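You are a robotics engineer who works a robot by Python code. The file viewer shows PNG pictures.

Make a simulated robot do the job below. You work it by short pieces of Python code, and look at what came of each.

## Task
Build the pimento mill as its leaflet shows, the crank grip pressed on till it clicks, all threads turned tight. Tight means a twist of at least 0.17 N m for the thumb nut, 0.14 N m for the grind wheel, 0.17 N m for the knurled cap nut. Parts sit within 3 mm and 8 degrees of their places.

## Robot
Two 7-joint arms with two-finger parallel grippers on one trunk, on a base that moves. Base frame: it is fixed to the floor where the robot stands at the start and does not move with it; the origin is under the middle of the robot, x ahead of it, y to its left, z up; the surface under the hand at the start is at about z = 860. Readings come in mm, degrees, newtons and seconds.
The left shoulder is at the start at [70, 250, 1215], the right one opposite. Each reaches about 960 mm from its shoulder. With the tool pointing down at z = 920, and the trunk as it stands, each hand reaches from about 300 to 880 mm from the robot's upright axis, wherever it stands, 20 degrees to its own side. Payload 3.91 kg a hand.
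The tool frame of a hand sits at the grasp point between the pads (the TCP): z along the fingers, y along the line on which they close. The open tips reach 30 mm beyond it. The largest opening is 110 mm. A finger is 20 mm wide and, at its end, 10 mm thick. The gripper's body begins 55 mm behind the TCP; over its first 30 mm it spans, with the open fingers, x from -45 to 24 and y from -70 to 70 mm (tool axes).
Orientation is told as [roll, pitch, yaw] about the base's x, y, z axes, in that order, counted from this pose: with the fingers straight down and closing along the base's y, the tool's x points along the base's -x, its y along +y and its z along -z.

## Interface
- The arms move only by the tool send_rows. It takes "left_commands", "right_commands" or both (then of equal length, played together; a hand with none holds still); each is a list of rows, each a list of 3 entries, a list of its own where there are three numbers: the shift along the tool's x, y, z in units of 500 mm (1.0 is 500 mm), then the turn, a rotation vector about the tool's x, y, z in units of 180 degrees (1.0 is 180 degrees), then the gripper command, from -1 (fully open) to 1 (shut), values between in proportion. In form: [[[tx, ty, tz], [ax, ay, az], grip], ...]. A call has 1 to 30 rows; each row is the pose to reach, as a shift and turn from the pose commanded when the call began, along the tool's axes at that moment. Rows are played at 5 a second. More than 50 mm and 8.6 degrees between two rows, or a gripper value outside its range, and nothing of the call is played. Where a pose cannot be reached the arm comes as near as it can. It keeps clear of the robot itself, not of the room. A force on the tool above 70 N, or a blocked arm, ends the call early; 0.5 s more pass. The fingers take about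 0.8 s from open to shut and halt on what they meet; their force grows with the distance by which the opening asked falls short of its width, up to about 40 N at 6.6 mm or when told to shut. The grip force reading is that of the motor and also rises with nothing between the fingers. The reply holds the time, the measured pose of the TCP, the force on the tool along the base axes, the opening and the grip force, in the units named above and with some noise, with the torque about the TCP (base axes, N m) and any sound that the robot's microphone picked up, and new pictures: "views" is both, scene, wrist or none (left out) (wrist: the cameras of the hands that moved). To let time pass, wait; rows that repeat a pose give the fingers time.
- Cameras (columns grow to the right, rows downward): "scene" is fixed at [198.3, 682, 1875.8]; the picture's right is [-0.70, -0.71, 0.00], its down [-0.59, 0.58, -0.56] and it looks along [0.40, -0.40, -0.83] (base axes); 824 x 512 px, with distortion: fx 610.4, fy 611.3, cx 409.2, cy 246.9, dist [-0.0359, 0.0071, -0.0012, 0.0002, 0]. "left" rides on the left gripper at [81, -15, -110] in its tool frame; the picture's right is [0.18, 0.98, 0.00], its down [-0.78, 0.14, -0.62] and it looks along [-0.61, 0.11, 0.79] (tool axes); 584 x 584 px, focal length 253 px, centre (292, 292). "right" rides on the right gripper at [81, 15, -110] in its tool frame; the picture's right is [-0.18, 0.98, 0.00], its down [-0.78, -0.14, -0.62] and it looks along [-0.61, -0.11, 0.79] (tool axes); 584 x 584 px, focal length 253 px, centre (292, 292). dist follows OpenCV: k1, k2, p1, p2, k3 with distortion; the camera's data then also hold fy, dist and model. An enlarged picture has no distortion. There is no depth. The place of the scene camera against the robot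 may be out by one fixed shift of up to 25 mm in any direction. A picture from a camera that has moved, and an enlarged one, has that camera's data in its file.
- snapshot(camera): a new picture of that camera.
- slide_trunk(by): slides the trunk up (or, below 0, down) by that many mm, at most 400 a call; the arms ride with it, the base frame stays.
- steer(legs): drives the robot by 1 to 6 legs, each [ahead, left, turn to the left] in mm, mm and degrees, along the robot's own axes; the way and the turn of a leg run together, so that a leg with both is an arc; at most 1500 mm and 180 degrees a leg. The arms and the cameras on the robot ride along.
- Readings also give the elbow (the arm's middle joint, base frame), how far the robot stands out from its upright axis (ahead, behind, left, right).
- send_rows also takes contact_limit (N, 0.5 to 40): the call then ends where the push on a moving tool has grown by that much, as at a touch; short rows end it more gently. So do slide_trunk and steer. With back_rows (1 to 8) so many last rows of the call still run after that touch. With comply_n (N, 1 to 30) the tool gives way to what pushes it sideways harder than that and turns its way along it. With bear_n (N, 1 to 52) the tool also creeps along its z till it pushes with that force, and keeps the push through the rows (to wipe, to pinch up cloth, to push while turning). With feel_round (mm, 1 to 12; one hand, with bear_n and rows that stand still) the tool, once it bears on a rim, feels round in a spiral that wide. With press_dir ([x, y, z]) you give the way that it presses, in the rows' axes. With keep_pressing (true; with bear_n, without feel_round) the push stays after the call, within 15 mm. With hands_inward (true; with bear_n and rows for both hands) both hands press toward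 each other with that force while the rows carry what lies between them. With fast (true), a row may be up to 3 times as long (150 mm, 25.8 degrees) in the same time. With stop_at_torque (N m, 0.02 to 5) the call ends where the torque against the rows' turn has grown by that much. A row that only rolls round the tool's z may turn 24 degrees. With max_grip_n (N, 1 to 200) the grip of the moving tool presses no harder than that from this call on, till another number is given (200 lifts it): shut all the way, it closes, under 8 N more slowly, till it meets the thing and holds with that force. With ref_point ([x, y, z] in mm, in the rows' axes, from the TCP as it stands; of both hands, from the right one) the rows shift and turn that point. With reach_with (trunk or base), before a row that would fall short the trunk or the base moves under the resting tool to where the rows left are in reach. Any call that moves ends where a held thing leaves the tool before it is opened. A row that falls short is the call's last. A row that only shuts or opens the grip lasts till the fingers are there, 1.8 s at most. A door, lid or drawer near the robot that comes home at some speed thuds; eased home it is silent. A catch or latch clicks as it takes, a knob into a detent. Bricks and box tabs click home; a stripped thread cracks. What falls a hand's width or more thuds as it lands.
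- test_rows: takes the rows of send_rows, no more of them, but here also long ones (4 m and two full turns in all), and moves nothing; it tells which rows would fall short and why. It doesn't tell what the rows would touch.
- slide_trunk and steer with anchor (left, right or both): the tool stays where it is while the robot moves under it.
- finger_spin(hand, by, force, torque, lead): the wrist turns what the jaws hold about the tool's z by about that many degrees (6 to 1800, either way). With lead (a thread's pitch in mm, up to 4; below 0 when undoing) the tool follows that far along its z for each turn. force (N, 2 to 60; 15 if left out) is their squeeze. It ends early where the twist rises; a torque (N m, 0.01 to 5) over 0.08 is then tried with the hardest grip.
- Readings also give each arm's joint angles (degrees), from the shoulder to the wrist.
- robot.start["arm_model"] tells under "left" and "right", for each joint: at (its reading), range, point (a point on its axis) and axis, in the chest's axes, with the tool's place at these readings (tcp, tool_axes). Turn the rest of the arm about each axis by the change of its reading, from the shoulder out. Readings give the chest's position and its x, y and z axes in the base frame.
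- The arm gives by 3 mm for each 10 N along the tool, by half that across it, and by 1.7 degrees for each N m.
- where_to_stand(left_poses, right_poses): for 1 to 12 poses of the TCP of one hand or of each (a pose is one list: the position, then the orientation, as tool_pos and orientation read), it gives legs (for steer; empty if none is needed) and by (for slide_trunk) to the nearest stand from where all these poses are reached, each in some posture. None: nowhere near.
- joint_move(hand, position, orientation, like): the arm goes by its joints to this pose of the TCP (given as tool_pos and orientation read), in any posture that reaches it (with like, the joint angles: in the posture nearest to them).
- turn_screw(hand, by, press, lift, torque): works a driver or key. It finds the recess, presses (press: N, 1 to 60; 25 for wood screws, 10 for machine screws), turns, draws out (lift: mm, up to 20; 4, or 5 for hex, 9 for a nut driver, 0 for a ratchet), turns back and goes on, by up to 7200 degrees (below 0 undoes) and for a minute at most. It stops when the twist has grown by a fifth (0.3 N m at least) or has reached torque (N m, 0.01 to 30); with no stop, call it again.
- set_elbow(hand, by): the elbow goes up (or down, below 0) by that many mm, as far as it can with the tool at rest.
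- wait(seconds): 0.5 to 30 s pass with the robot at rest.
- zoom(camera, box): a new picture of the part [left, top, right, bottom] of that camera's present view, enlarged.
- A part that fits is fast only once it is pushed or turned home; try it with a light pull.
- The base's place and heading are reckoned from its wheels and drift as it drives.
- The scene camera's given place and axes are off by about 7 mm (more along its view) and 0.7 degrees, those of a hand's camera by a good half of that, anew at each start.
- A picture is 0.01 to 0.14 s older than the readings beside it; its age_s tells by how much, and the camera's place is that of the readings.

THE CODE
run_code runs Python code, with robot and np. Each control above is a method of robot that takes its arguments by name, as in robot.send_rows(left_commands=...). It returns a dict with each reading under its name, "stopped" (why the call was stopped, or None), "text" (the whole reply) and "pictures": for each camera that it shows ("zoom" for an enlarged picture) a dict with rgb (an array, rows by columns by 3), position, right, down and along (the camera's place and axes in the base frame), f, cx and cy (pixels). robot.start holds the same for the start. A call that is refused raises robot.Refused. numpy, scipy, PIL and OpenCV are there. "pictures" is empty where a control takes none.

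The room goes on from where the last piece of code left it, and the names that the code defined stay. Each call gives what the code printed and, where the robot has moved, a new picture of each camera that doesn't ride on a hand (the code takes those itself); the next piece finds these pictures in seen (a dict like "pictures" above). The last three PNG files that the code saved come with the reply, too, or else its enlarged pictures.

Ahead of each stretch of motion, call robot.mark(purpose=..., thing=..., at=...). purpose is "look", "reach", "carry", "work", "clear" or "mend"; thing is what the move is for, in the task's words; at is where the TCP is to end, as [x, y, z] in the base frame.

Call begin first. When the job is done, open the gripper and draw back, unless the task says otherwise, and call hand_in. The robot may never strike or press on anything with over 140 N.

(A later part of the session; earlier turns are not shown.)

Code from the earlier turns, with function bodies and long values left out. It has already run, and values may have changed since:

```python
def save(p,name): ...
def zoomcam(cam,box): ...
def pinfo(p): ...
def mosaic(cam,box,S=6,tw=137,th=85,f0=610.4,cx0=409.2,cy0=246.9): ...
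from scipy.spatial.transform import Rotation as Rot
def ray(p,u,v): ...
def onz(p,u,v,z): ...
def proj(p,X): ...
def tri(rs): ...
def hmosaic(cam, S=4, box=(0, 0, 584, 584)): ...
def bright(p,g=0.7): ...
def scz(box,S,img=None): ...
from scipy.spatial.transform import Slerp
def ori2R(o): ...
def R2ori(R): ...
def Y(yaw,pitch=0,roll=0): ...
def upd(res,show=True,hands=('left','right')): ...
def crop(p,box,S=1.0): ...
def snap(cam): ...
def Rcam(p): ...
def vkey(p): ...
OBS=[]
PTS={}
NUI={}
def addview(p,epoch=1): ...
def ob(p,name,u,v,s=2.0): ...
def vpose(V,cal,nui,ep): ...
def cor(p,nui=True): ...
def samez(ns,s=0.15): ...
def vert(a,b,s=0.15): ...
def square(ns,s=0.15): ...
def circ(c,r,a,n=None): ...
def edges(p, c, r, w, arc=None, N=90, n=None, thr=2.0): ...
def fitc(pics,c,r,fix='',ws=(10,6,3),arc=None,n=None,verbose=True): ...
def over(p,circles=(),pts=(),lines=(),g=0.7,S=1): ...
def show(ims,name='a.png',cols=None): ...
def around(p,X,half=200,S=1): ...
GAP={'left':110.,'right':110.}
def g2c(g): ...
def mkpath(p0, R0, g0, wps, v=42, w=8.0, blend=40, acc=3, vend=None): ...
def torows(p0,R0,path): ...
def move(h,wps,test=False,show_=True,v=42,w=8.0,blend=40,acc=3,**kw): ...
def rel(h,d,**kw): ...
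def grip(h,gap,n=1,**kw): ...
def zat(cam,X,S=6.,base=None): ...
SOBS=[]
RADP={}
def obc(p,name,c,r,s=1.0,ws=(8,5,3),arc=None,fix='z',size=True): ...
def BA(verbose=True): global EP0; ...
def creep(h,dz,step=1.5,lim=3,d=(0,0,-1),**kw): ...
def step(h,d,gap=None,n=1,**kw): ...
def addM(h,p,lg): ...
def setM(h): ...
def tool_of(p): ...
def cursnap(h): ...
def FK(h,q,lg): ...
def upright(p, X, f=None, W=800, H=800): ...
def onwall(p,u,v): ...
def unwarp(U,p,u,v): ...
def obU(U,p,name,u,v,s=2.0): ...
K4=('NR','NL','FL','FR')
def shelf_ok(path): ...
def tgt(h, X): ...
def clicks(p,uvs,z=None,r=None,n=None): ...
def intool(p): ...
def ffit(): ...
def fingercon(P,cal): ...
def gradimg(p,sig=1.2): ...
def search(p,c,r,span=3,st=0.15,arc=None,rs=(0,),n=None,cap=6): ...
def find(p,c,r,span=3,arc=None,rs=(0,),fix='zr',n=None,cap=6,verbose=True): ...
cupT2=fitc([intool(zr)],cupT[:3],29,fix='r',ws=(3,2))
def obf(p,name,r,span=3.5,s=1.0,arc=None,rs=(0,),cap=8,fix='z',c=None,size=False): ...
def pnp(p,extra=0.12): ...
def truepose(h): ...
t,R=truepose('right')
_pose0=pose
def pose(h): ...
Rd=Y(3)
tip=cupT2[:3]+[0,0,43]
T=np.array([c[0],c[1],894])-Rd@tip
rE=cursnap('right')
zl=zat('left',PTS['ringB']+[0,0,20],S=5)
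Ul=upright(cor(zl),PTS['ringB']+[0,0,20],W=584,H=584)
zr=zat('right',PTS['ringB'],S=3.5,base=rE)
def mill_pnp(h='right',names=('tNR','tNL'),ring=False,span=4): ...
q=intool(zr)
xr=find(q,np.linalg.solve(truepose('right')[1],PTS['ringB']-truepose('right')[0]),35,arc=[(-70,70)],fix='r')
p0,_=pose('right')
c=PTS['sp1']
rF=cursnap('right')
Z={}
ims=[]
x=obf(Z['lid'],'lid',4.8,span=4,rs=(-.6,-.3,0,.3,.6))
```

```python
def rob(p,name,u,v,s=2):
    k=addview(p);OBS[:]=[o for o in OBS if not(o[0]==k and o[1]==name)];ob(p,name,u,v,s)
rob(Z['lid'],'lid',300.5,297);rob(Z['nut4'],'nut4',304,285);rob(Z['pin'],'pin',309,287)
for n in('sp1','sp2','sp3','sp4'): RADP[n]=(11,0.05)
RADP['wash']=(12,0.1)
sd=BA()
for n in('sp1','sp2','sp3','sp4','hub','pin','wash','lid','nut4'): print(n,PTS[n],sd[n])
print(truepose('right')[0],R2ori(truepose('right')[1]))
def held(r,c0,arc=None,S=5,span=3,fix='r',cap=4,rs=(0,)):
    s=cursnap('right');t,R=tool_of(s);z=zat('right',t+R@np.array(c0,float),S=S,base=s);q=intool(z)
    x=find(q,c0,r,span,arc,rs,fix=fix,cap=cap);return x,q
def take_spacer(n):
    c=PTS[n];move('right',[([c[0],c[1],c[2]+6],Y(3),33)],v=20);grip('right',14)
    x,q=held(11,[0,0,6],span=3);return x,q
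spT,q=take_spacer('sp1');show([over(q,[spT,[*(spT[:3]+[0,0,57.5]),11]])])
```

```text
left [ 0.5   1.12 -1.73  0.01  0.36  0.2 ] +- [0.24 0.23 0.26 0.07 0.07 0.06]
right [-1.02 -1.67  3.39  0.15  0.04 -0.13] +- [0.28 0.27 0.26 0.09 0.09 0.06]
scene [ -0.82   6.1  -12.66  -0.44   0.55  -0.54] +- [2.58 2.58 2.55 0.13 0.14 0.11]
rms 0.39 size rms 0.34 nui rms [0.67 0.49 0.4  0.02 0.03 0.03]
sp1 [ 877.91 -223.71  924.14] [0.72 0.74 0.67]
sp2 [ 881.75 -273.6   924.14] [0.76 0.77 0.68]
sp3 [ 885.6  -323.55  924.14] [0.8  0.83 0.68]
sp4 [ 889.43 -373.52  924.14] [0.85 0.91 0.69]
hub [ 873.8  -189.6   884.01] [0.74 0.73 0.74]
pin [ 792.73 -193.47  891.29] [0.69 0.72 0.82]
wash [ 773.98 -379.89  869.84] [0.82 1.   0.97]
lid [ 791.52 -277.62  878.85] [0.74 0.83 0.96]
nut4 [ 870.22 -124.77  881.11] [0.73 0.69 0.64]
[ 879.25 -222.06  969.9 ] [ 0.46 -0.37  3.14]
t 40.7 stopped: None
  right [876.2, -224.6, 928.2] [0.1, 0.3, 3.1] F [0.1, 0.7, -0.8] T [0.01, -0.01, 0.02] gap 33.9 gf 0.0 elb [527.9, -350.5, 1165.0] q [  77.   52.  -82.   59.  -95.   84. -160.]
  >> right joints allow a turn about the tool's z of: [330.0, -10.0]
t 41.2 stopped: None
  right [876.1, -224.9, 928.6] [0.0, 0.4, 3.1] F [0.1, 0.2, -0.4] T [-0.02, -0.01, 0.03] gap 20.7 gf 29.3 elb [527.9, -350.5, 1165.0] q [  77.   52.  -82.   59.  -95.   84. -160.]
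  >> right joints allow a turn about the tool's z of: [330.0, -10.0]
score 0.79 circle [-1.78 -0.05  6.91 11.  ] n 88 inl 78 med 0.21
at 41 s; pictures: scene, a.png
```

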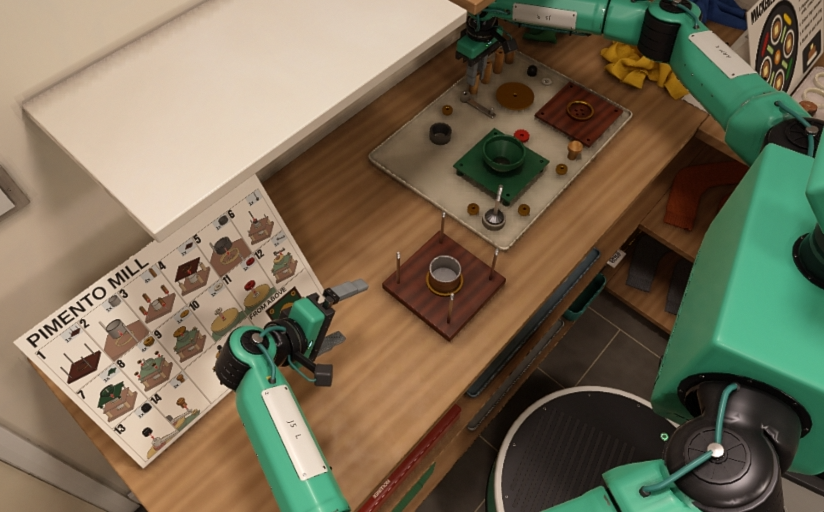

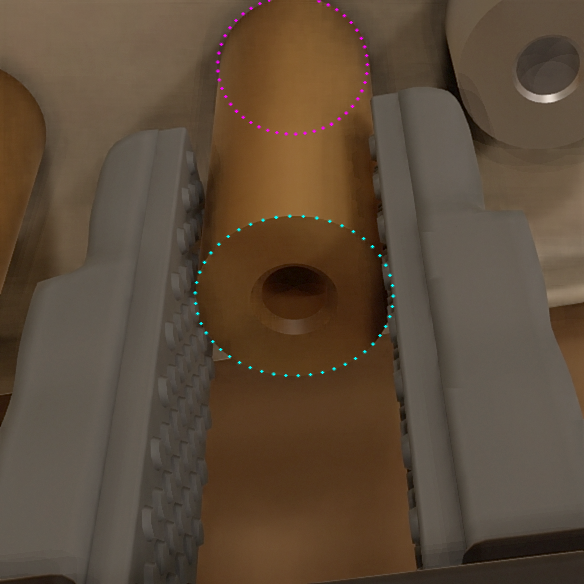

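```python
def setheld(top,L):
    global HT,HR
    HR=_pose0('right')[1];HT=np.array(top[:3])+L*(HR.T@[0,0,-1.]);print('held tip',HT,R2ori(HR))
def carry_spacer(stud):
    p0,R0_=pose('right');c=PTS[stud];T=c+[0,0,34]-HR@HT
    robot.mark(purpose='carry',thing='a spacer, onto its stud',at=(c-[0,0,102.7]-HR@HT).round(0).tolist())
    via=[(p0+[0,0,66],HR),([735,-50,1006],)]+([([640,100,1064],)] if T[0]>550 else [([640,70,1062],)])
    move('right',via+[(T+[0,0,10] if T[0]<550 else T+[-3,0,8],),(T,)],blend=45)
setheld(spT,57.5)
carry_spacer('tFL')
rG=cursnap('right');ims=mill_pnp(names=('tFL','tFR'));t,R=truepose('right');print('tip',t+R@HT,PTS['tFL'])
zl=zat('left',PTS['tFL']+[0,0,25],S=5);Ul=upright(cor(zl),PTS['tFL']+[0,0,25],W=584,H=584)
show([rG]+ims+[over(Ul,[[*PTS['tFL'],2],[*(t+R@HT),11]])])
```

```text
held tip [-2.19 -0.09 64.41] [0.04 0.41 3.17]
Traceback (most recent call last):
  File "code45", line 11, in <module>
    carry_spacer('tFL')
    ~~~~~~~~~~~~^^^^^^^
  File "code45", line 9, in carry_spacer
    move('right',via+[(T+[0,0,10] if T[0]<550 else T+[-3,0,8],),(T,)],blend=45)
    ~~~~^^^^^^^^^^^^^^^^^^^^^^^^^^^^^^^^^^^^^^^^^^^^^^^^^^^^^^^^^^^^^^^^^^^^^^^
  File "code17", line 40, in move
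    if bad: raise Exception('shelf '+str(bad))
            ^^^^^^^^^^^^^^^^^^^^^^^^^^^^^^^^^^
Exception: shelf [array([ 698.,    8., 1029.]), array([ 678.,   41., 1041.])]
at 41 s; pictures: none, as the robot has not moved
```

```python
HOP=np.mean([PTS[k] for k in('gA','gB','gC','gD')],0)
OBST={'shaft':(*PTS['shaft'][:2],4,981),'hopper':(*HOP[:2],45,935),'hopplate':(*HOP[:2],100,894),'grip':(573,-245,17,905)}
for k in K4: OBST['t'+k]=(*PTS['t'+k][:2],3,987)
for k in('sp2','sp3','sp4'): OBST[k]=(*PTS[k][:2],11,924)
def clearance(wps,heldc=(),h='right',skip=(),**kw):
    # heldc: list of (point in tool, radius) for the lowest rims of what is held
    p0,R0=pose(h);path=mkpath(p0,R0,GAP[h],wps,v=6,w=2,blend=kw.get('blend',40));out={}
    for p,R,g in path:
        pts=[(p+R@np.array(c,float),r) for c,r in heldc]+[(p+R@[0,s*(g/2+7),30],12) for s in(-1,1)]+[(p+R@[-10,y,-55],36) for y in(-40,0,40)]
        for n,(x,y,r,zt) in OBST.items():
            if n in skip: continue
            for X,rr in pts:
                d=np.hypot(max(0,np.hypot(X[0]-x,X[1]-y)-r-rr),max(0,X[2]-zt));out[n]=min(out.get(n,1e9),d)
    print('clear:',{k:round(v) for k,v in out.items() if v<45},'shelf',shelf_ok(path)[:2]);return min(out.values())
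def carry_spacer(stud):
    p0,R0_=pose('right');c=PTS[stud];T=c+[0,0,34]-HR@HT
    robot.mark(purpose='carry',thing='a spacer, onto its stud',at=(c-[0,0,102.7]-HR@HT).round(0).tolist())
    wps=[(p0+[-4,0,70],HR),([720,-110,1008],),([655,-10,1022],),([612,90,1080],),(T+[0,0,10],),(T,)]
    if T[0]<550: wps[3]=([590,45,1078],)
    assert clearance(wps,[(HT,11)],blend=45)>7
    move('right',wps,blend=45)
carry_spacer('tFL')
rG=cursnap('right');ims=mill_pnp(names=('tFL','tFR'));t,R=truepose('right');print('tip',t+R@HT,PTS['tFL'])
zl=zat('left',PTS['tFL']+[0,0,25],S=5);Ul=upright(cor(zl),PTS['tFL']+[0,0,25],W=584,H=584)
show([rG]+ims+[over(Ul,[[*PTS['tFL'],2],[*(t+R@HT),11]])])
```

```text
clear: {'shaft': 33, 'hopper': 10, 'tFL': 34, 'tFR': 33, 'sp2': 12} shelf []
t 46.4 stopped: None
  right [611.6, 285.1, 1080.9] [-0.2, 0.2, 3.1] F [1.3, 0.4, -0.5] T [0.01, 0.0, 0.03] gap 20.6 gf 39.7 elb [592.2, -87.4, 1226.2] q [ 90.  13. -83.  87. -90.  98. -92.]
  >> right joints allow a turn about the tool's z of: [260.0, -70.0]
score 0.89 circle [614.8  282.51 986.86   2.01] n 89 inl 89 med 0.05
score 0.62 circle [618.85 162.15 986.85   2.04] n 89 inl 70 med 0.54
pnp shift [-3.09  1.79  3.98] [-0.    0.04 -0.22] res mm [ 0.06 -0.94 -0.03  1.27]
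tip [ 612.8   285.13 1023.52] [612.33 284.18 986.86]
at 46 s; pictures: scene, a.png
```

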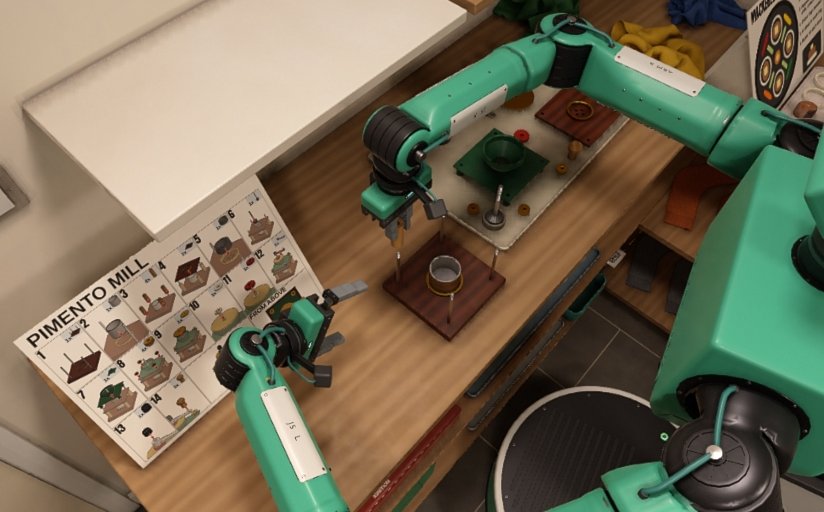

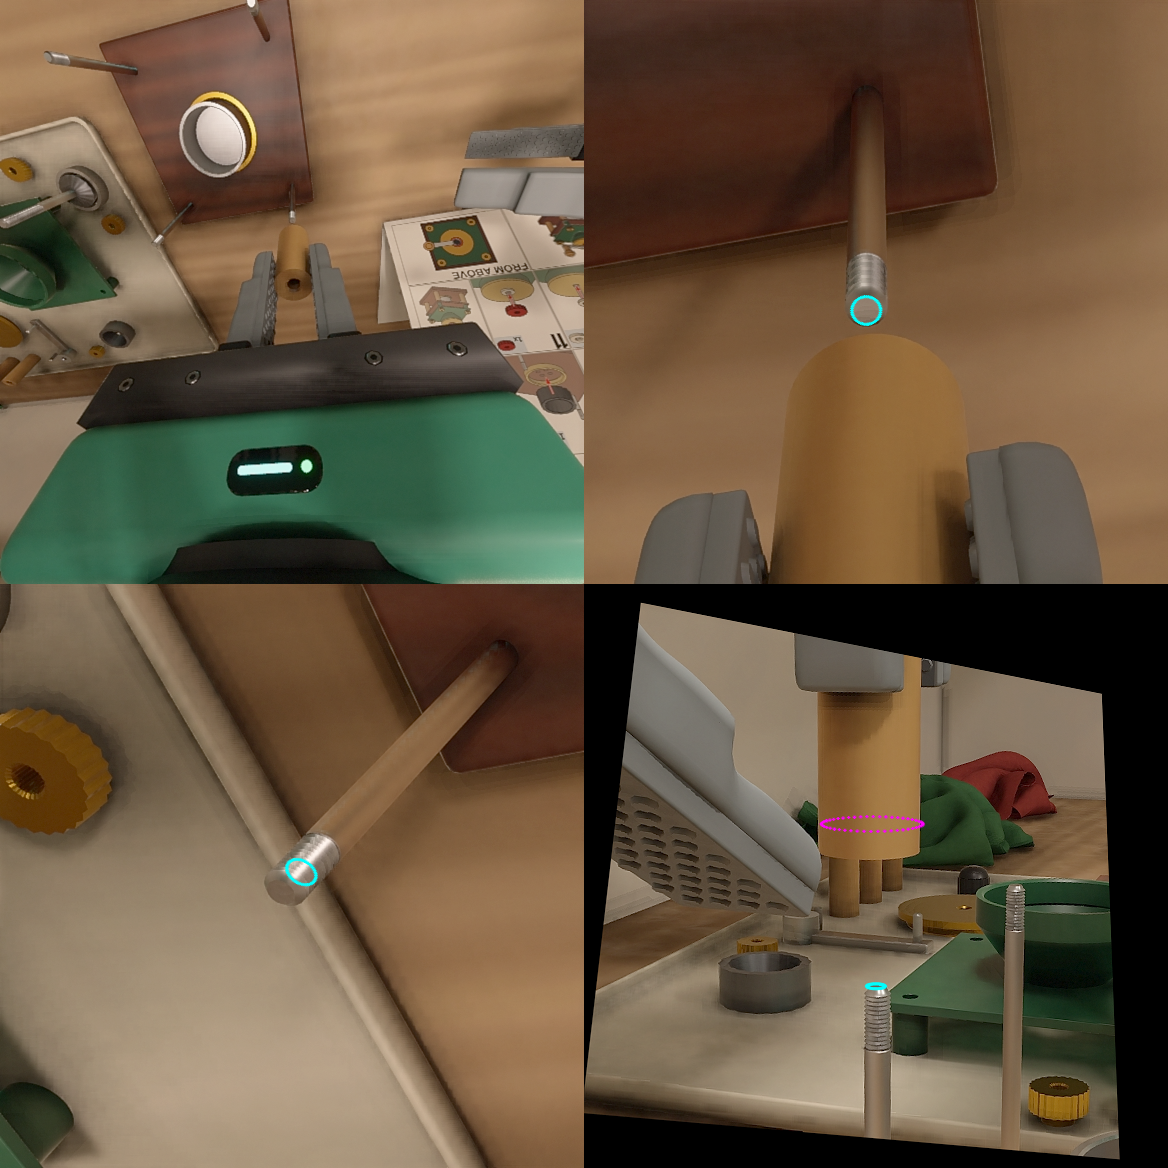

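```python
def clearview(p):
    k=vkey(p);OBS[:]=[o for o in OBS if o[0]!=k];SOBS[:]=[o for o in SOBS if o[0]!=k];NUI.pop(k,None)
def visible(s,X,m=12):
    u,v=proj(cor(s),X);return m<u<584-m and m<v<330-0.11*(u-292)
def mill_pnp(first,others=(),ringarc=None,h='right'):
    s=cursnap(h);ims=[];clearview(s)
    if ringarc:
        z=zat(h,PTS['ringB'],base=s,S=4.5);x=obf(z,'ringB',35,span=4,arc=ringarc,s=2.5);ims.append(over(cor(z),[x]));pnp(s)
    z=zat(h,PTS[first],base=s);x=obf(z,first,2.02,span=1.5 if ringarc else 4,cap=12);ims.append(over(cor(z),[x]));pnp(s)
    for n in others:
        if not visible(s,PTS[n],6): continue
        z=zat(h,PTS[n],base=s);x=obf(z,n,2.02,span=2.0,cap=12);ims.append(over(cor(z),[x]));pnp(s)
    return ims
ims=mill_pnp('tFL',('tNR','tFR'),ringarc=[(-80,80)]);t,R=truepose('right');print(t,R2ori(R),'tip',t+R@HT,PTS['tFL'])
show(ims)
```

```text
score 1.00 circle [555.7  217.05 889.89  35.11] n 40 inl 40 med 0.09
pnp shift [-1.36  1.25 -0.49] [0.03 0.01 0.02] res mm [ 0.2  -0.26]
score 0.92 circle [613.14 283.88 986.86   2.  ] n 89 inl 89 med 0.05
pnp shift [-1.8   1.48 -1.39] [ 0.02  0.02 -0.  ] res mm [-0.06  0.29  0.03 -0.06]
score 0.75 circle [495.18 153.36 986.82   1.98] n 89 inl 89 med 0.09
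pnp shift [-1.45  1.37 -2.05] [ 0.03  0.04 -0.04] res mm [-0.19 -0.05  0.06 -0.11 -0.01  0.05]
score 0.55 circle [619.29 160.53 986.85   1.98] n 86 inl 77 med 0.21
pnp shift [-1.46  1.35 -2.06] [ 0.03  0.04 -0.04] res mm [-0.18 -0.04  0.08 -0.11 -0.01  0.06 -0.02 -0.02]
[ 612.43  284.9  1081.85] [-0.09  0.22  3.13] tip [ 614.38  284.82 1017.43] [612.33 284.18 986.86]
at 46 s; pictures: a.png
```

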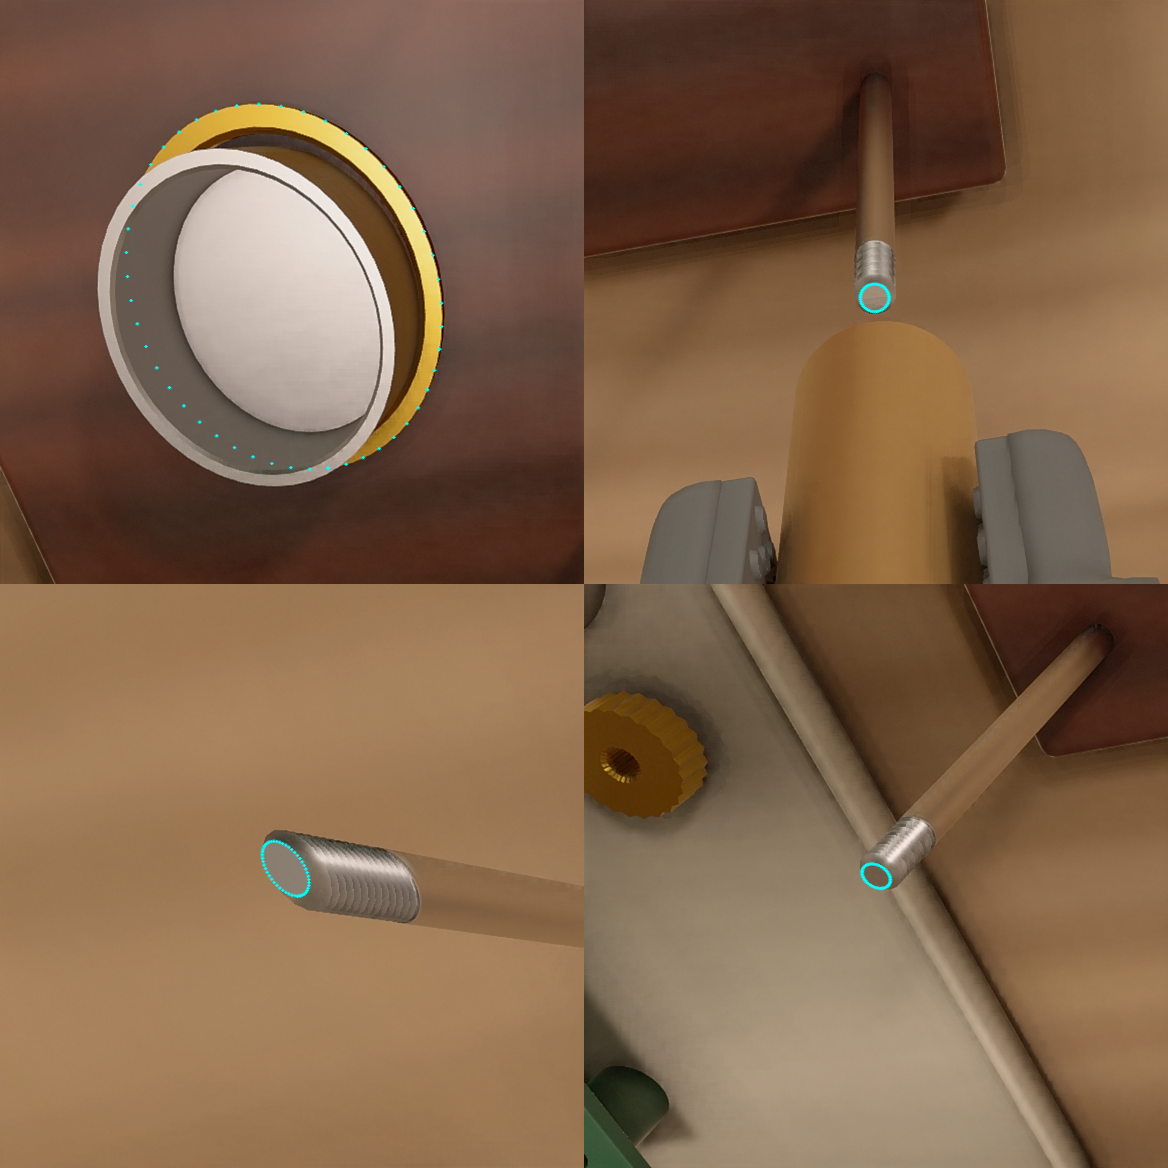

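```python
def side(X,S=6,circles=(),pts=(),W=584):
    zl=zat('left',X,S=S);U=upright(cor(zl),X,W=W,H=W);return U
t,R=truepose('right');c=PTS['tFL']
T=c+[0.3,0,3.5]-R@HT
move('right',[(T+[0,0,8],R),(T,R)],v=12)
s=cursnap('right');clearview(s)
z=zat('right',PTS['ringB'],base=s,S=4.5);obf(z,'ringB',35,span=4,arc=[(-80,80)],s=2.5);pnp(s)
z=zat('right',PTS['tFR'],base=s);x=obf(z,'tFR',2.02,span=2.5,cap=12);pnp(s)
t,R=truepose('right');print(t,R2ori(R),'tip',t+R@HT,c)
U=side(c);show([over(cor(z),[x]),over(U,[[*c,2],[*(t+R@HT),11]])])
```

```text
t 47.6 stopped: None
  right [609.3, 284.5, 1052.9] [-0.2, 0.3, 3.1] F [0.2, -0.4, -0.3] T [0.0, 0.03, 0.0] gap 20.6 gf 39.7 elb [593.0, -84.9, 1214.3] q [ 88.  13. -84.  88. -92.  96. -92.]
  >> right joints allow a turn about the tool's z of: [270.0, -80.0]
score 1.00 circle [553.94 218.89 889.89  34.85] n 40 inl 40 med 0.12
pnp shift [ 0.02 -0.05  0.01] [-0. -0. -0.] res mm [-0.01  0.  ]
score 0.76 circle [619.28 160.43 986.85   1.96] n 89 inl 84 med 0.12
pnp shift [ 0.03 -0.03 -0.05] [ 0. -0. -0.] res mm [-0.04  0.    0.   -0.  ]
[ 610.36  283.85 1054.84] [-0.07  0.3   3.12] tip [612.21 283.78 990.42] [612.33 284.18 986.86]
at 48 s; pictures: scene, a.png
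```

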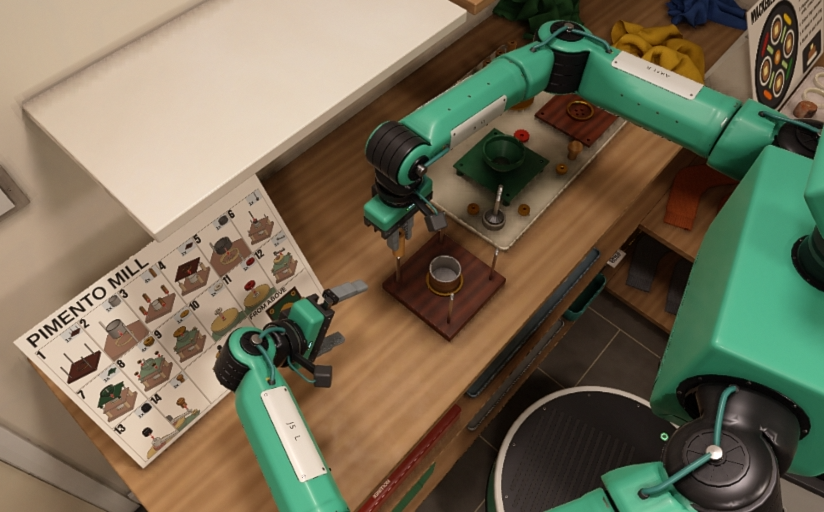

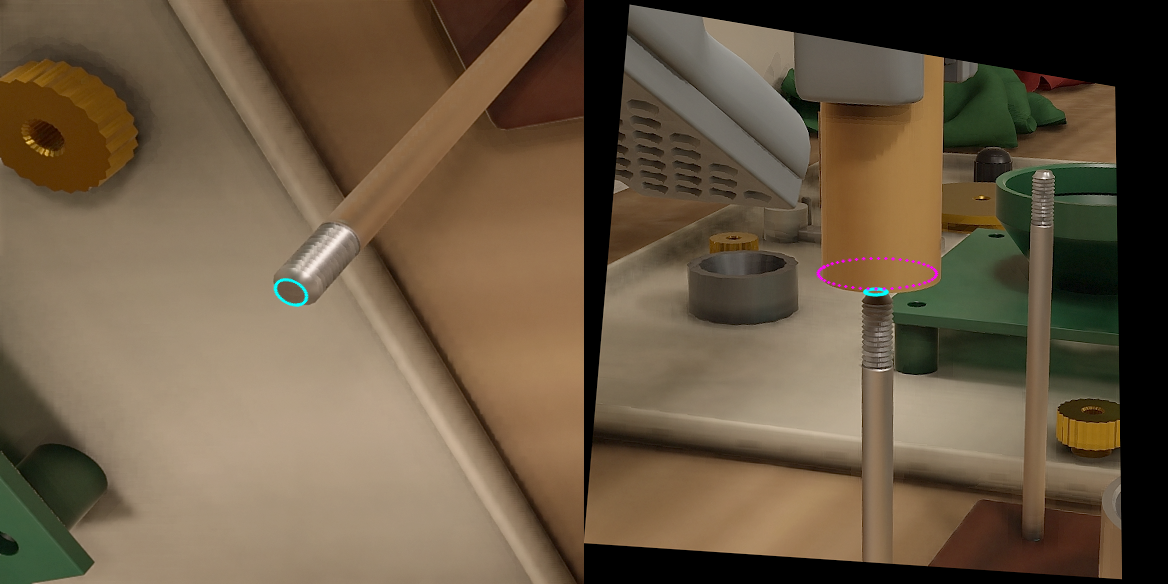

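```python
def down(h,dzs,lim=5,dxy=(0,0),nxy=1,R=None,**kw):
    # dzs: list of (depth, step) legs; the sideways correction is made over the first nxy rows
    p0,R0=pose(h);zs=[];z=0
    for d,st in dzs:
        n=max(1,int(np.ceil((d-z)/st-1e-6)));zs+=list(np.linspace(z,d,n+1)[1:]);z=d
    assert len(zs)<=30,len(zs)
    sl=Slerp([0,1],Rot.from_matrix(np.array([R0,R0 if R is None else R])))
    path=[(p0+np.array([*(np.array(dxy)*min(1,(i+1)/nxy)),-z]),sl(min(1,(i+1)/nxy)).as_matrix(),GAP[h]) for i,z in enumerate(zs)]
    if lim: kw['contact_limit']=lim
    return upd(robot.send_rows(**{h+'_commands':torows(p0,R0,path)},**kw),hands=(h,))
D=(t+R@HT)[2]-PTS['mFL'][2]
down('right',[(9,3),(D-4,5),(D+4,2)],lim=6,dxy=(0.2,0.3))
t,R=pose('right');print(t+R@HT,PTS['mFL'])
show([side(PTS['mFL']+[0,0,25],S=5),cursnap('right')])
```

```text
t 53.6 stopped: stopped in row 26 (right hand): the force on the tool changed by as much as was asked; the commanded pose now lies on the row's line, as far along as the tool got
  right [611.0, 285.1, 946.5] [-0.2, 0.3, 3.1] F [0.3, -0.6, 0.8] T [0.03, -0.04, -0.01] gap 20.9 gf 39.6 elb [584.6, -89.2, 1159.0] q [ 80.  13. -89.  86. -99.  88. -93.]
  >> right joints allow a turn about the tool's z of: [280.0, -70.0]
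  >> stopped in row 26 (right hand): the force on the tool changed by as much as was asked; the commanded pose now lies on the row's line, as far along as the tool got
[613.52 283.93 884.82] [612.33 284.17 884.16]
at 54 s; pictures: scene, a.png
```

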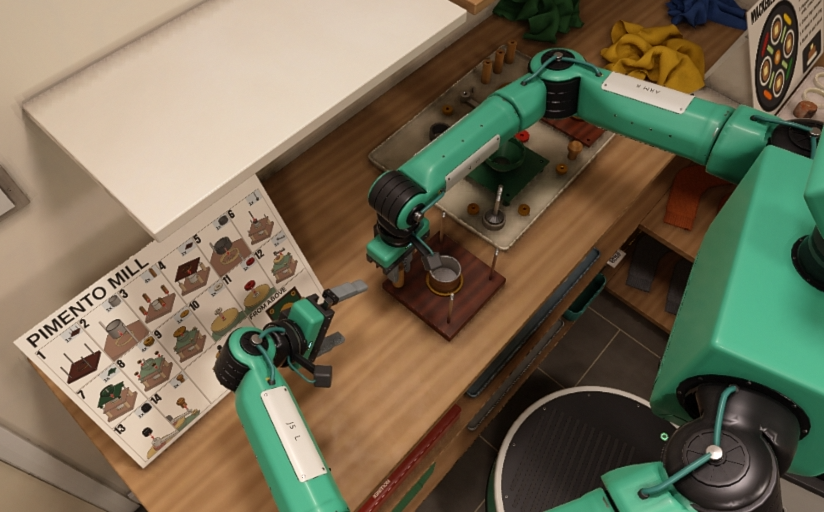

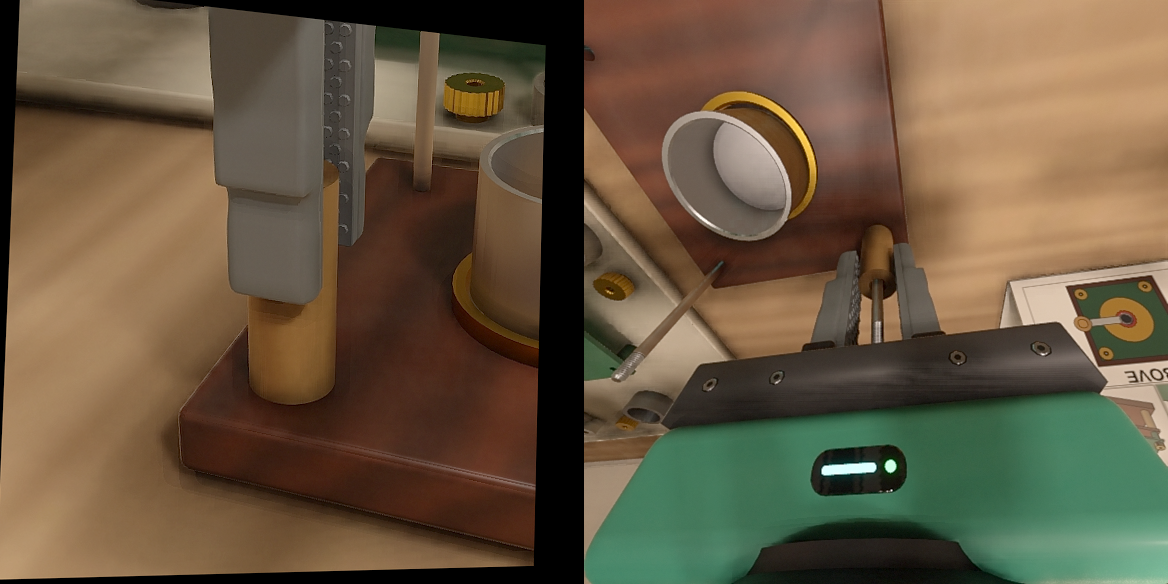

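```python
def leave_to(c,yaw,gap,hover,open_to,zup=1030,label=''):
    robot.mark(purpose='clear',thing='the part just set down',at=[*pose('right')[0][:2].round(0),zup])
    grip('right',open_to)
    p0,R0_=pose('right')
    robot.mark(purpose='reach',thing=label,at=[round(c[0]),round(c[1]),round(c[2]+6)])
    wps=[([p0[0],p0[1],zup+4],R0_,open_to),([645,20,1030],Y(yaw/2),gap),([730,-110,1000],),([c[0],c[1],988],Y(yaw),gap),([c[0],c[1],hover],)]
    return wps
def fetch_spacer(n,stud,yaw,others):
    OBST.pop(n,None)
    wps=leave_to(PTS[n],yaw,34,966,34,label='the next spacer');assert clearance(wps,blend=30)>5
    move('right',wps,blend=30)
    s=cursnap('right');z=zat('right',PTS[n],base=s);q=cor(z)
    x=find(q,PTS[n],11,span=5,fix='r',cap=4);t,R=tool_of(s);d=x[:3]-t;print('spacer from tool',d)
    p0,R0_=pose('right');assert abs(x[2]-924)<5
    move('right',[(p0+d+[0,0,6],R0_,33)],v=20);grip('right',12)
    spT,q=held(11,[0,0,6],span=4);setheld(spT,57.5);im=over(q,[spT,[*HT,11]])
    carry_spacer(stud)
    ims=mill_pnp(stud,others,ringarc=RA[stud]);t,R=truepose('right');print('tip',t+R@HT,PTS[stud])
    U=side(PTS[stud]+[0,0,15]);show([im,cursnap('right')]+ims[:3]+[over(U,[[*PTS[stud],2],[*(t+R@HT),11]])])
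RA={k:[(-75,75)] for k in('tFR','tNL','tNR')}
fetch_spacer('sp2','tFR',-4,('tNL','tFL'))
```

```text
t 54.1 stopped: None
  right [611.1, 285.5, 946.4] [-0.3, 0.3, 3.1] F [-0.2, -0.7, 0.0] T [-0.02, 0.02, -0.02] gap 33.7 gf 0.1 elb [587.8, -84.1, 1158.6] q [ 80.  13. -89.  86. -99.  88. -93.]
  >> right joints allow a turn about the tool's z of: [280.0, -70.0]
clear: {'shaft': 41, 'hopper': 37, 'tFL': 7, 'tFR': 15, 'sp3': 13} shelf []
t 59.4 stopped: None
  right [880.1, -273.2, 962.2] [0.1, 0.0, -4.0] F [0.4, 0.3, 0.0] T [-0.01, 0.01, 0.01] gap 33.7 gf 0.1 elb [517.6, -370.0, 1182.2] q [  81.   56.  -84.   57.  -93.   86. -158.]
  >> right joints allow a turn about the tool's z of: [330.0, -10.0]
score 0.97 circle [ 880.41 -275.3   923.24   11.  ] n 89 inl 89 med 0.09
spacer from tool [  1.93  -0.48 -40.39]
t 60.5 stopped: None
  right [880.7, -274.0, 926.8] [0.2, 0.0, -4.0] F [-0.8, 0.5, -0.9] T [0.0, -0.02, -0.02] gap 33.7 gf 0.0 elb [520.3, -365.5, 1169.2] q [  78.   55.  -85.   55.  -93.   82. -159.]
  >> right joints allow a turn about the tool's z of: [330.0, -10.0]
t 61.1 stopped: None
  right [880.6, -274.4, 926.7] [0.1, 0.1, -4.0] F [-0.3, -0.2, 0.6] T [-0.01, 0.01, -0.01] gap 20.4 gf 35.0 elb [520.3, -365.5, 1169.2] q [  78.   55.  -85.   55.  -93.   82. -159.]
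  >> right joints allow a turn about the tool's z of: [330.0, -10.0]
score 0.78 circle [-0.95 -0.03  5.36 11.  ] n 88 inl 76 med 0.12
held tip [-1.08 -0.12 62.86] [ 0.09  0.13 -3.96]
clear: {'shaft': 32, 'hopper': 12, 'tFR': 34, 'sp3': 13} shelf []
t 65.7 stopped: None
  right [618.0, 162.5, 1081.9] [0.1, 0.0, -4.0] F [0.1, -0.5, -1.0] T [0.0, -0.01, 0.01] gap 20.4 gf 35.6 elb [589.2, -204.6, 1222.2] q [ 89.  30. -81. 103. -89.  98. -87.]
  >> right joints allow a turn about the tool's z of: [260.0, -80.0]
score 1.00 circle [554.8  217.51 889.89  35.19] n 37 inl 37 med 0.1
pnp shift [-0.71  1.05  0.09] [0.02 0.01 0.01] res mm [ 0.14 -0.12]
score 0.85 circle [620.11 159.84 986.85   1.97] n 89 inl 89 med 0.05
pnp shift [-0.93  1.53 -1.45] [0.01 0.01 0.01] res mm [-0.08  0.27  0.03 -0.06]
score 0.89 circle [612.41 284.57 986.86   1.98] n 89 inl 89 med 0.11
pnp shift [-0.74  1.46 -1.99] [ 0.01  0.01 -0.  ] res mm [ 0.06  0.08  0.06 -0.02 -0.04 -0.02]
tip [ 619.11  163.02 1020.95] [619.26 160.5  986.85]
at 66 s; pictures: scene, a.png
```

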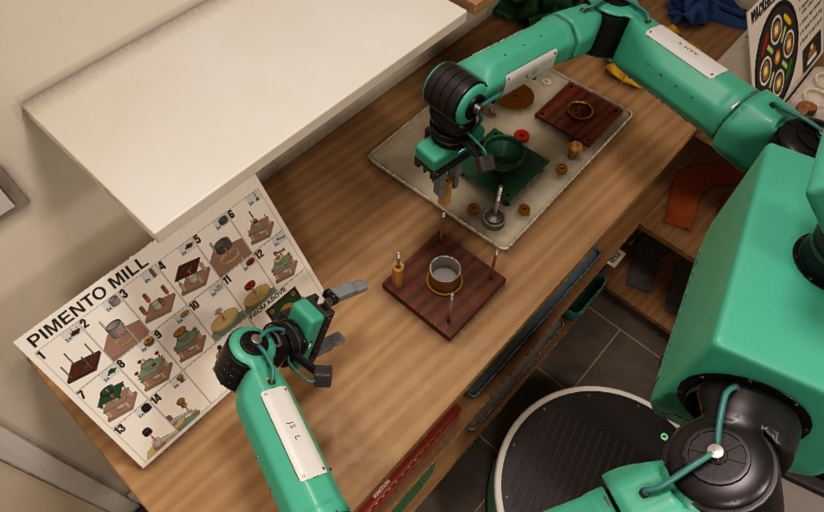

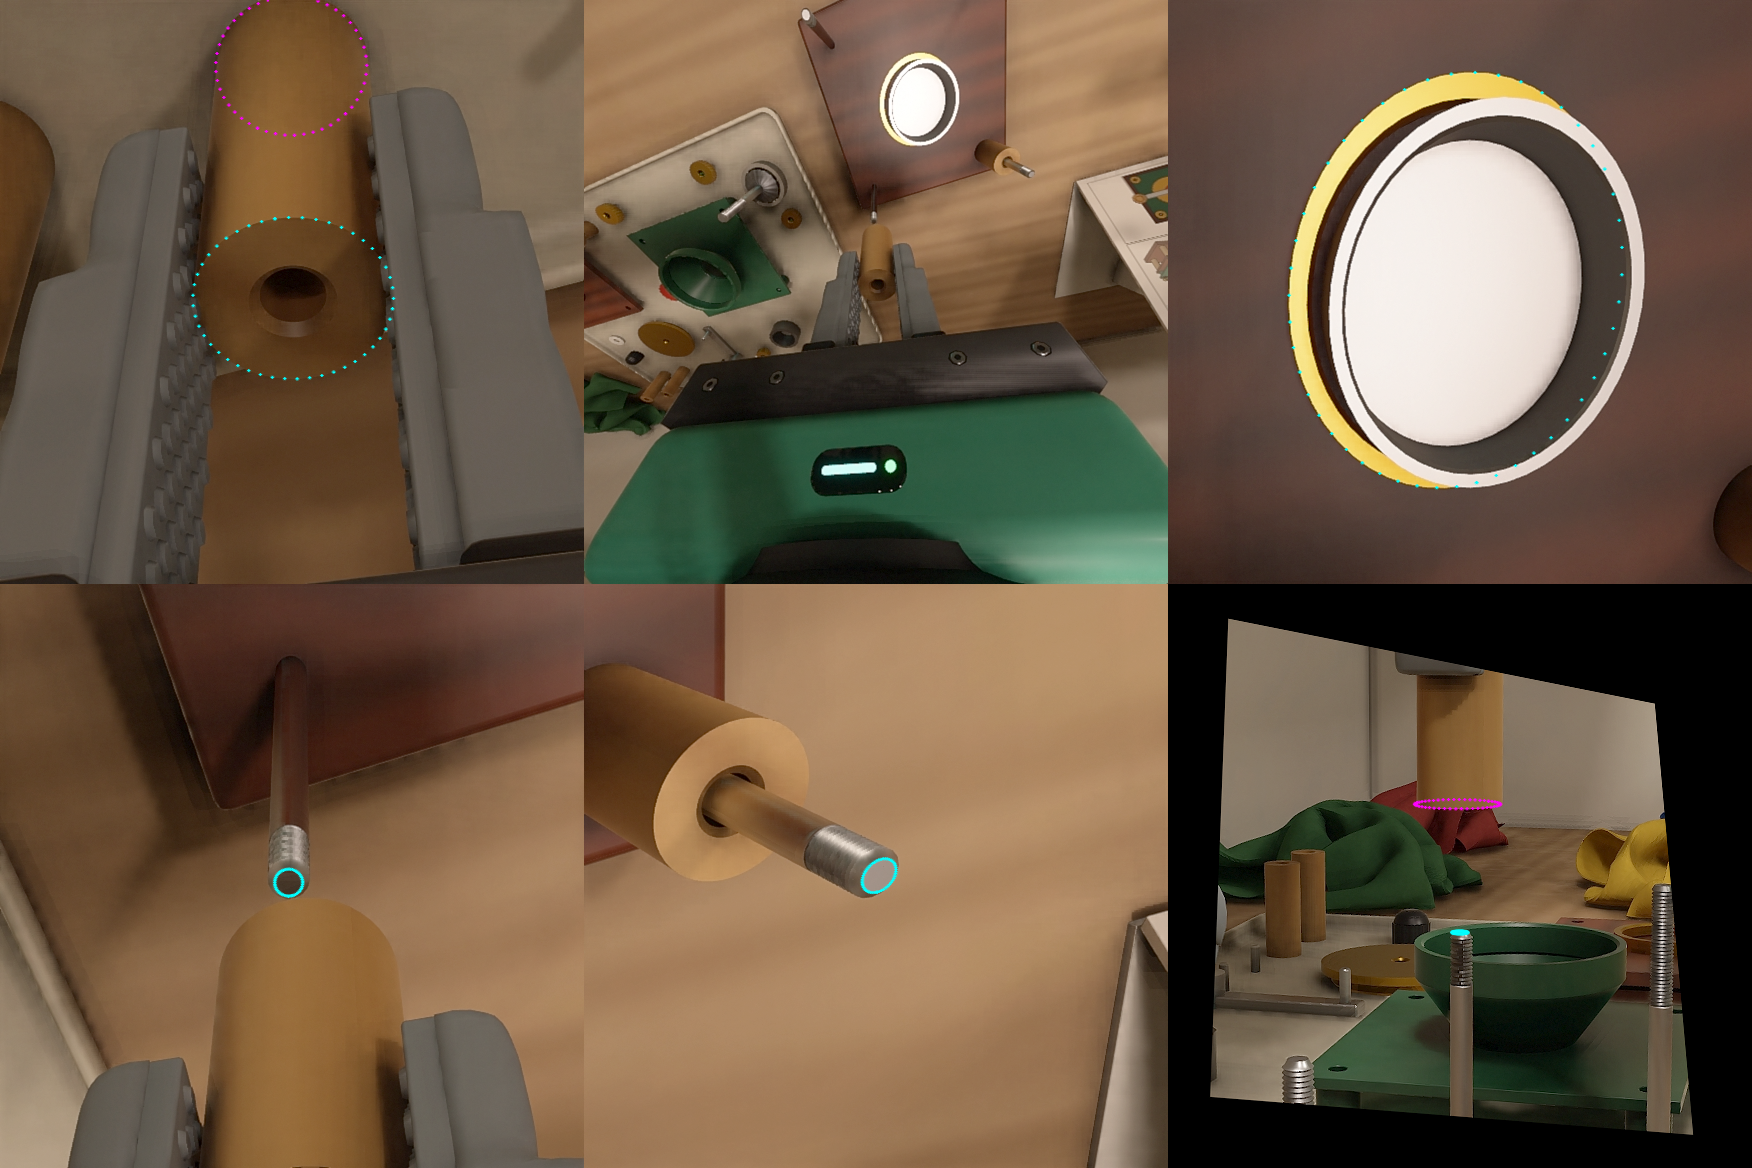

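```python
def put_spacer(k):
    t,R=truepose('right');c=PTS['t'+k];e=c-(t+R@HT);e[:2]*=0.85
    T=t+e+[0,0,3.5]
    move('right',[(T+[0,0,8],R),(T,R)],v=14,acc=2)
    D=c[2]+3.5-PTS['m'+k][2]
    res=down('right',[(9,3),(D-4,5),(D+4,2)],lim=6)
    t,R=pose('right');print('bottom',t+R@HT,PTS['m'+k]);im=side(PTS['m'+k]+[0,0,25],S=5)
    show([im,cursnap('right')],'b.png')
    assert abs((t+R@HT)[2]-PTS['m'+k][2])<3
put_spacer('FR')
fetch_spacer('sp3','tNL',-9,('tNR','tFR'))
```

```text
t 66.8 stopped: None
  right [620.6, 161.2, 1052.7] [0.1, 0.0, -4.0] F [1.1, 0.7, 0.1] T [0.0, -0.02, 0.0] gap 20.4 gf 35.1 elb [585.4, -207.9, 1207.3] q [ 87.  31. -83. 103. -92.  96. -87.]
  >> right joints allow a turn about the tool's z of: [260.0, -80.0]
t 72.8 stopped: stopped in row 26 (right hand): the force on the tool changed by as much as was asked; the commanded pose now lies on the row's line, as far along as the tool got
  right [619.5, 160.3, 946.0] [0.1, 0.0, -4.0] F [-0.5, 1.6, 0.1] T [-0.02, -0.02, 0.03] gap 20.4 gf 35.2 elb [583.3, -209.2, 1157.8] q [  79.   31.  -89.  102. -100.   87.  -88.]
  >> right joints allow a turn about the tool's z of: [270.0, -80.0]
  >> stopped in row 26 (right hand): the force on the tool changed by as much as was asked; the commanded pose now lies on the row's line, as far along as the tool got
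bottom [620.91 159.47 884.99] [619.28 160.51 884.19]
t 73.3 stopped: None
  right [619.7, 160.4, 946.1] [0.0, 0.1, -4.0] F [-0.7, 0.0, -0.4] T [-0.03, -0.03, -0.01] gap 33.6 gf 0.1 elb [582.2, -210.9, 1154.6] q [  79.   31.  -89.  102. -100.   87.  -88.]
  >> right joints allow a turn about the tool's z of: [270.0, -80.0]
clear: {'shaft': 38, 'hopper': 37, 'tFR': 6, 'sp4': 13} shelf []
t 78.3 stopped: None
  right [882.4, -323.4, 962.2] [0.2, -0.2, -9.1] F [0.0, 0.0, -1.0] T [-0.02, 0.03, -0.01] gap 33.6 gf 0.0 elb [511.5, -376.1, 1188.3] q [  79.   57.  -82.   51.  -94.   85. -160.]
  >> right joints allow a turn about the tool's z of: [330.0, -10.0]
score 0.94 circle [ 886.86 -324.38  924.02   11.  ] n 89 inl 89 med 0.07
spacer from tool [  3.26   0.89 -40.97]
t 79.5 stopped: None
  right [885.0, -323.3, 925.8] [0.2, -0.1, -9.1] F [0.2, -0.2, -0.5] T [0.02, 0.02, -0.02] gap 33.6 gf 0.1 elb [515.8, -368.8, 1170.2] q [  76.   55.  -82.   48.  -93.   82. -161.]
  >> right joints allow a turn about the tool's z of: [330.0, -10.0]
t 80.1 stopped: None
  right [885.1, -324.8, 927.3] [0.2, 0.0, -9.1] F [-0.4, -0.3, -0.9] T [0.01, 0.02, -0.03] gap 20.5 gf 35.2 elb [515.3, -371.1, 1171.4] q [  76.   55.  -82.   48.  -93.   82. -161.]
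  >> right joints allow a turn about the tool's z of: [330.0, -10.0]
score 0.76 circle [-1.01  0.04  5.41 11.  ] n 85 inl 68 med 0.27
held tip [-0.98 -0.18 62.91] [ 0.22 -0.03 -9.12]
clear: {'shaft': 19, 'hopper': 12, 'tNL': 34, 'sp4': 13} shelf []
t 85.5 stopped: None
  right [488.4, 279.5, 1082.4] [0.1, -0.1, -9.1] F [-0.2, 0.0, 0.3] T [-0.02, 0.02, 0.0] gap 20.5 gf 34.9 elb [591.3, -75.0, 1232.1] q [ 91.  12. -83. 105. -88.  96. -61.]
  >> right joints allow a turn about the tool's z of: [230.0, -110.0]
score 0.69 circle [554.9  217.93 889.89  34.99] n 26 inl 26 med 0.05
pnp shift [-0.47  0.51 -0.38] [0.02 0.01 0.  ] res mm [ 0.11 -0.23]
score 0.80 circle [489.21 276.99 986.91   1.99] n 89 inl 89 med 0.06
pnp shift [-0.88  0.74 -0.42] [0.01 0.01 0.  ] res mm [ 0.05  0.18  0.   -0.03]
score 0.51 circle [495.89 153.04 986.82   1.97] n 89 inl 80 med 0.11
pnp shift [-0.63  0.64 -1.16] [0.01 0.01 0.02] res mm [-0.03  0.31 -0.01  0.01  0.02 -0.06]
tip [ 489.92  280.2  1019.68] [488.77 277.24 986.91]
at 86 s; pictures: scene, b.png, a.png
```

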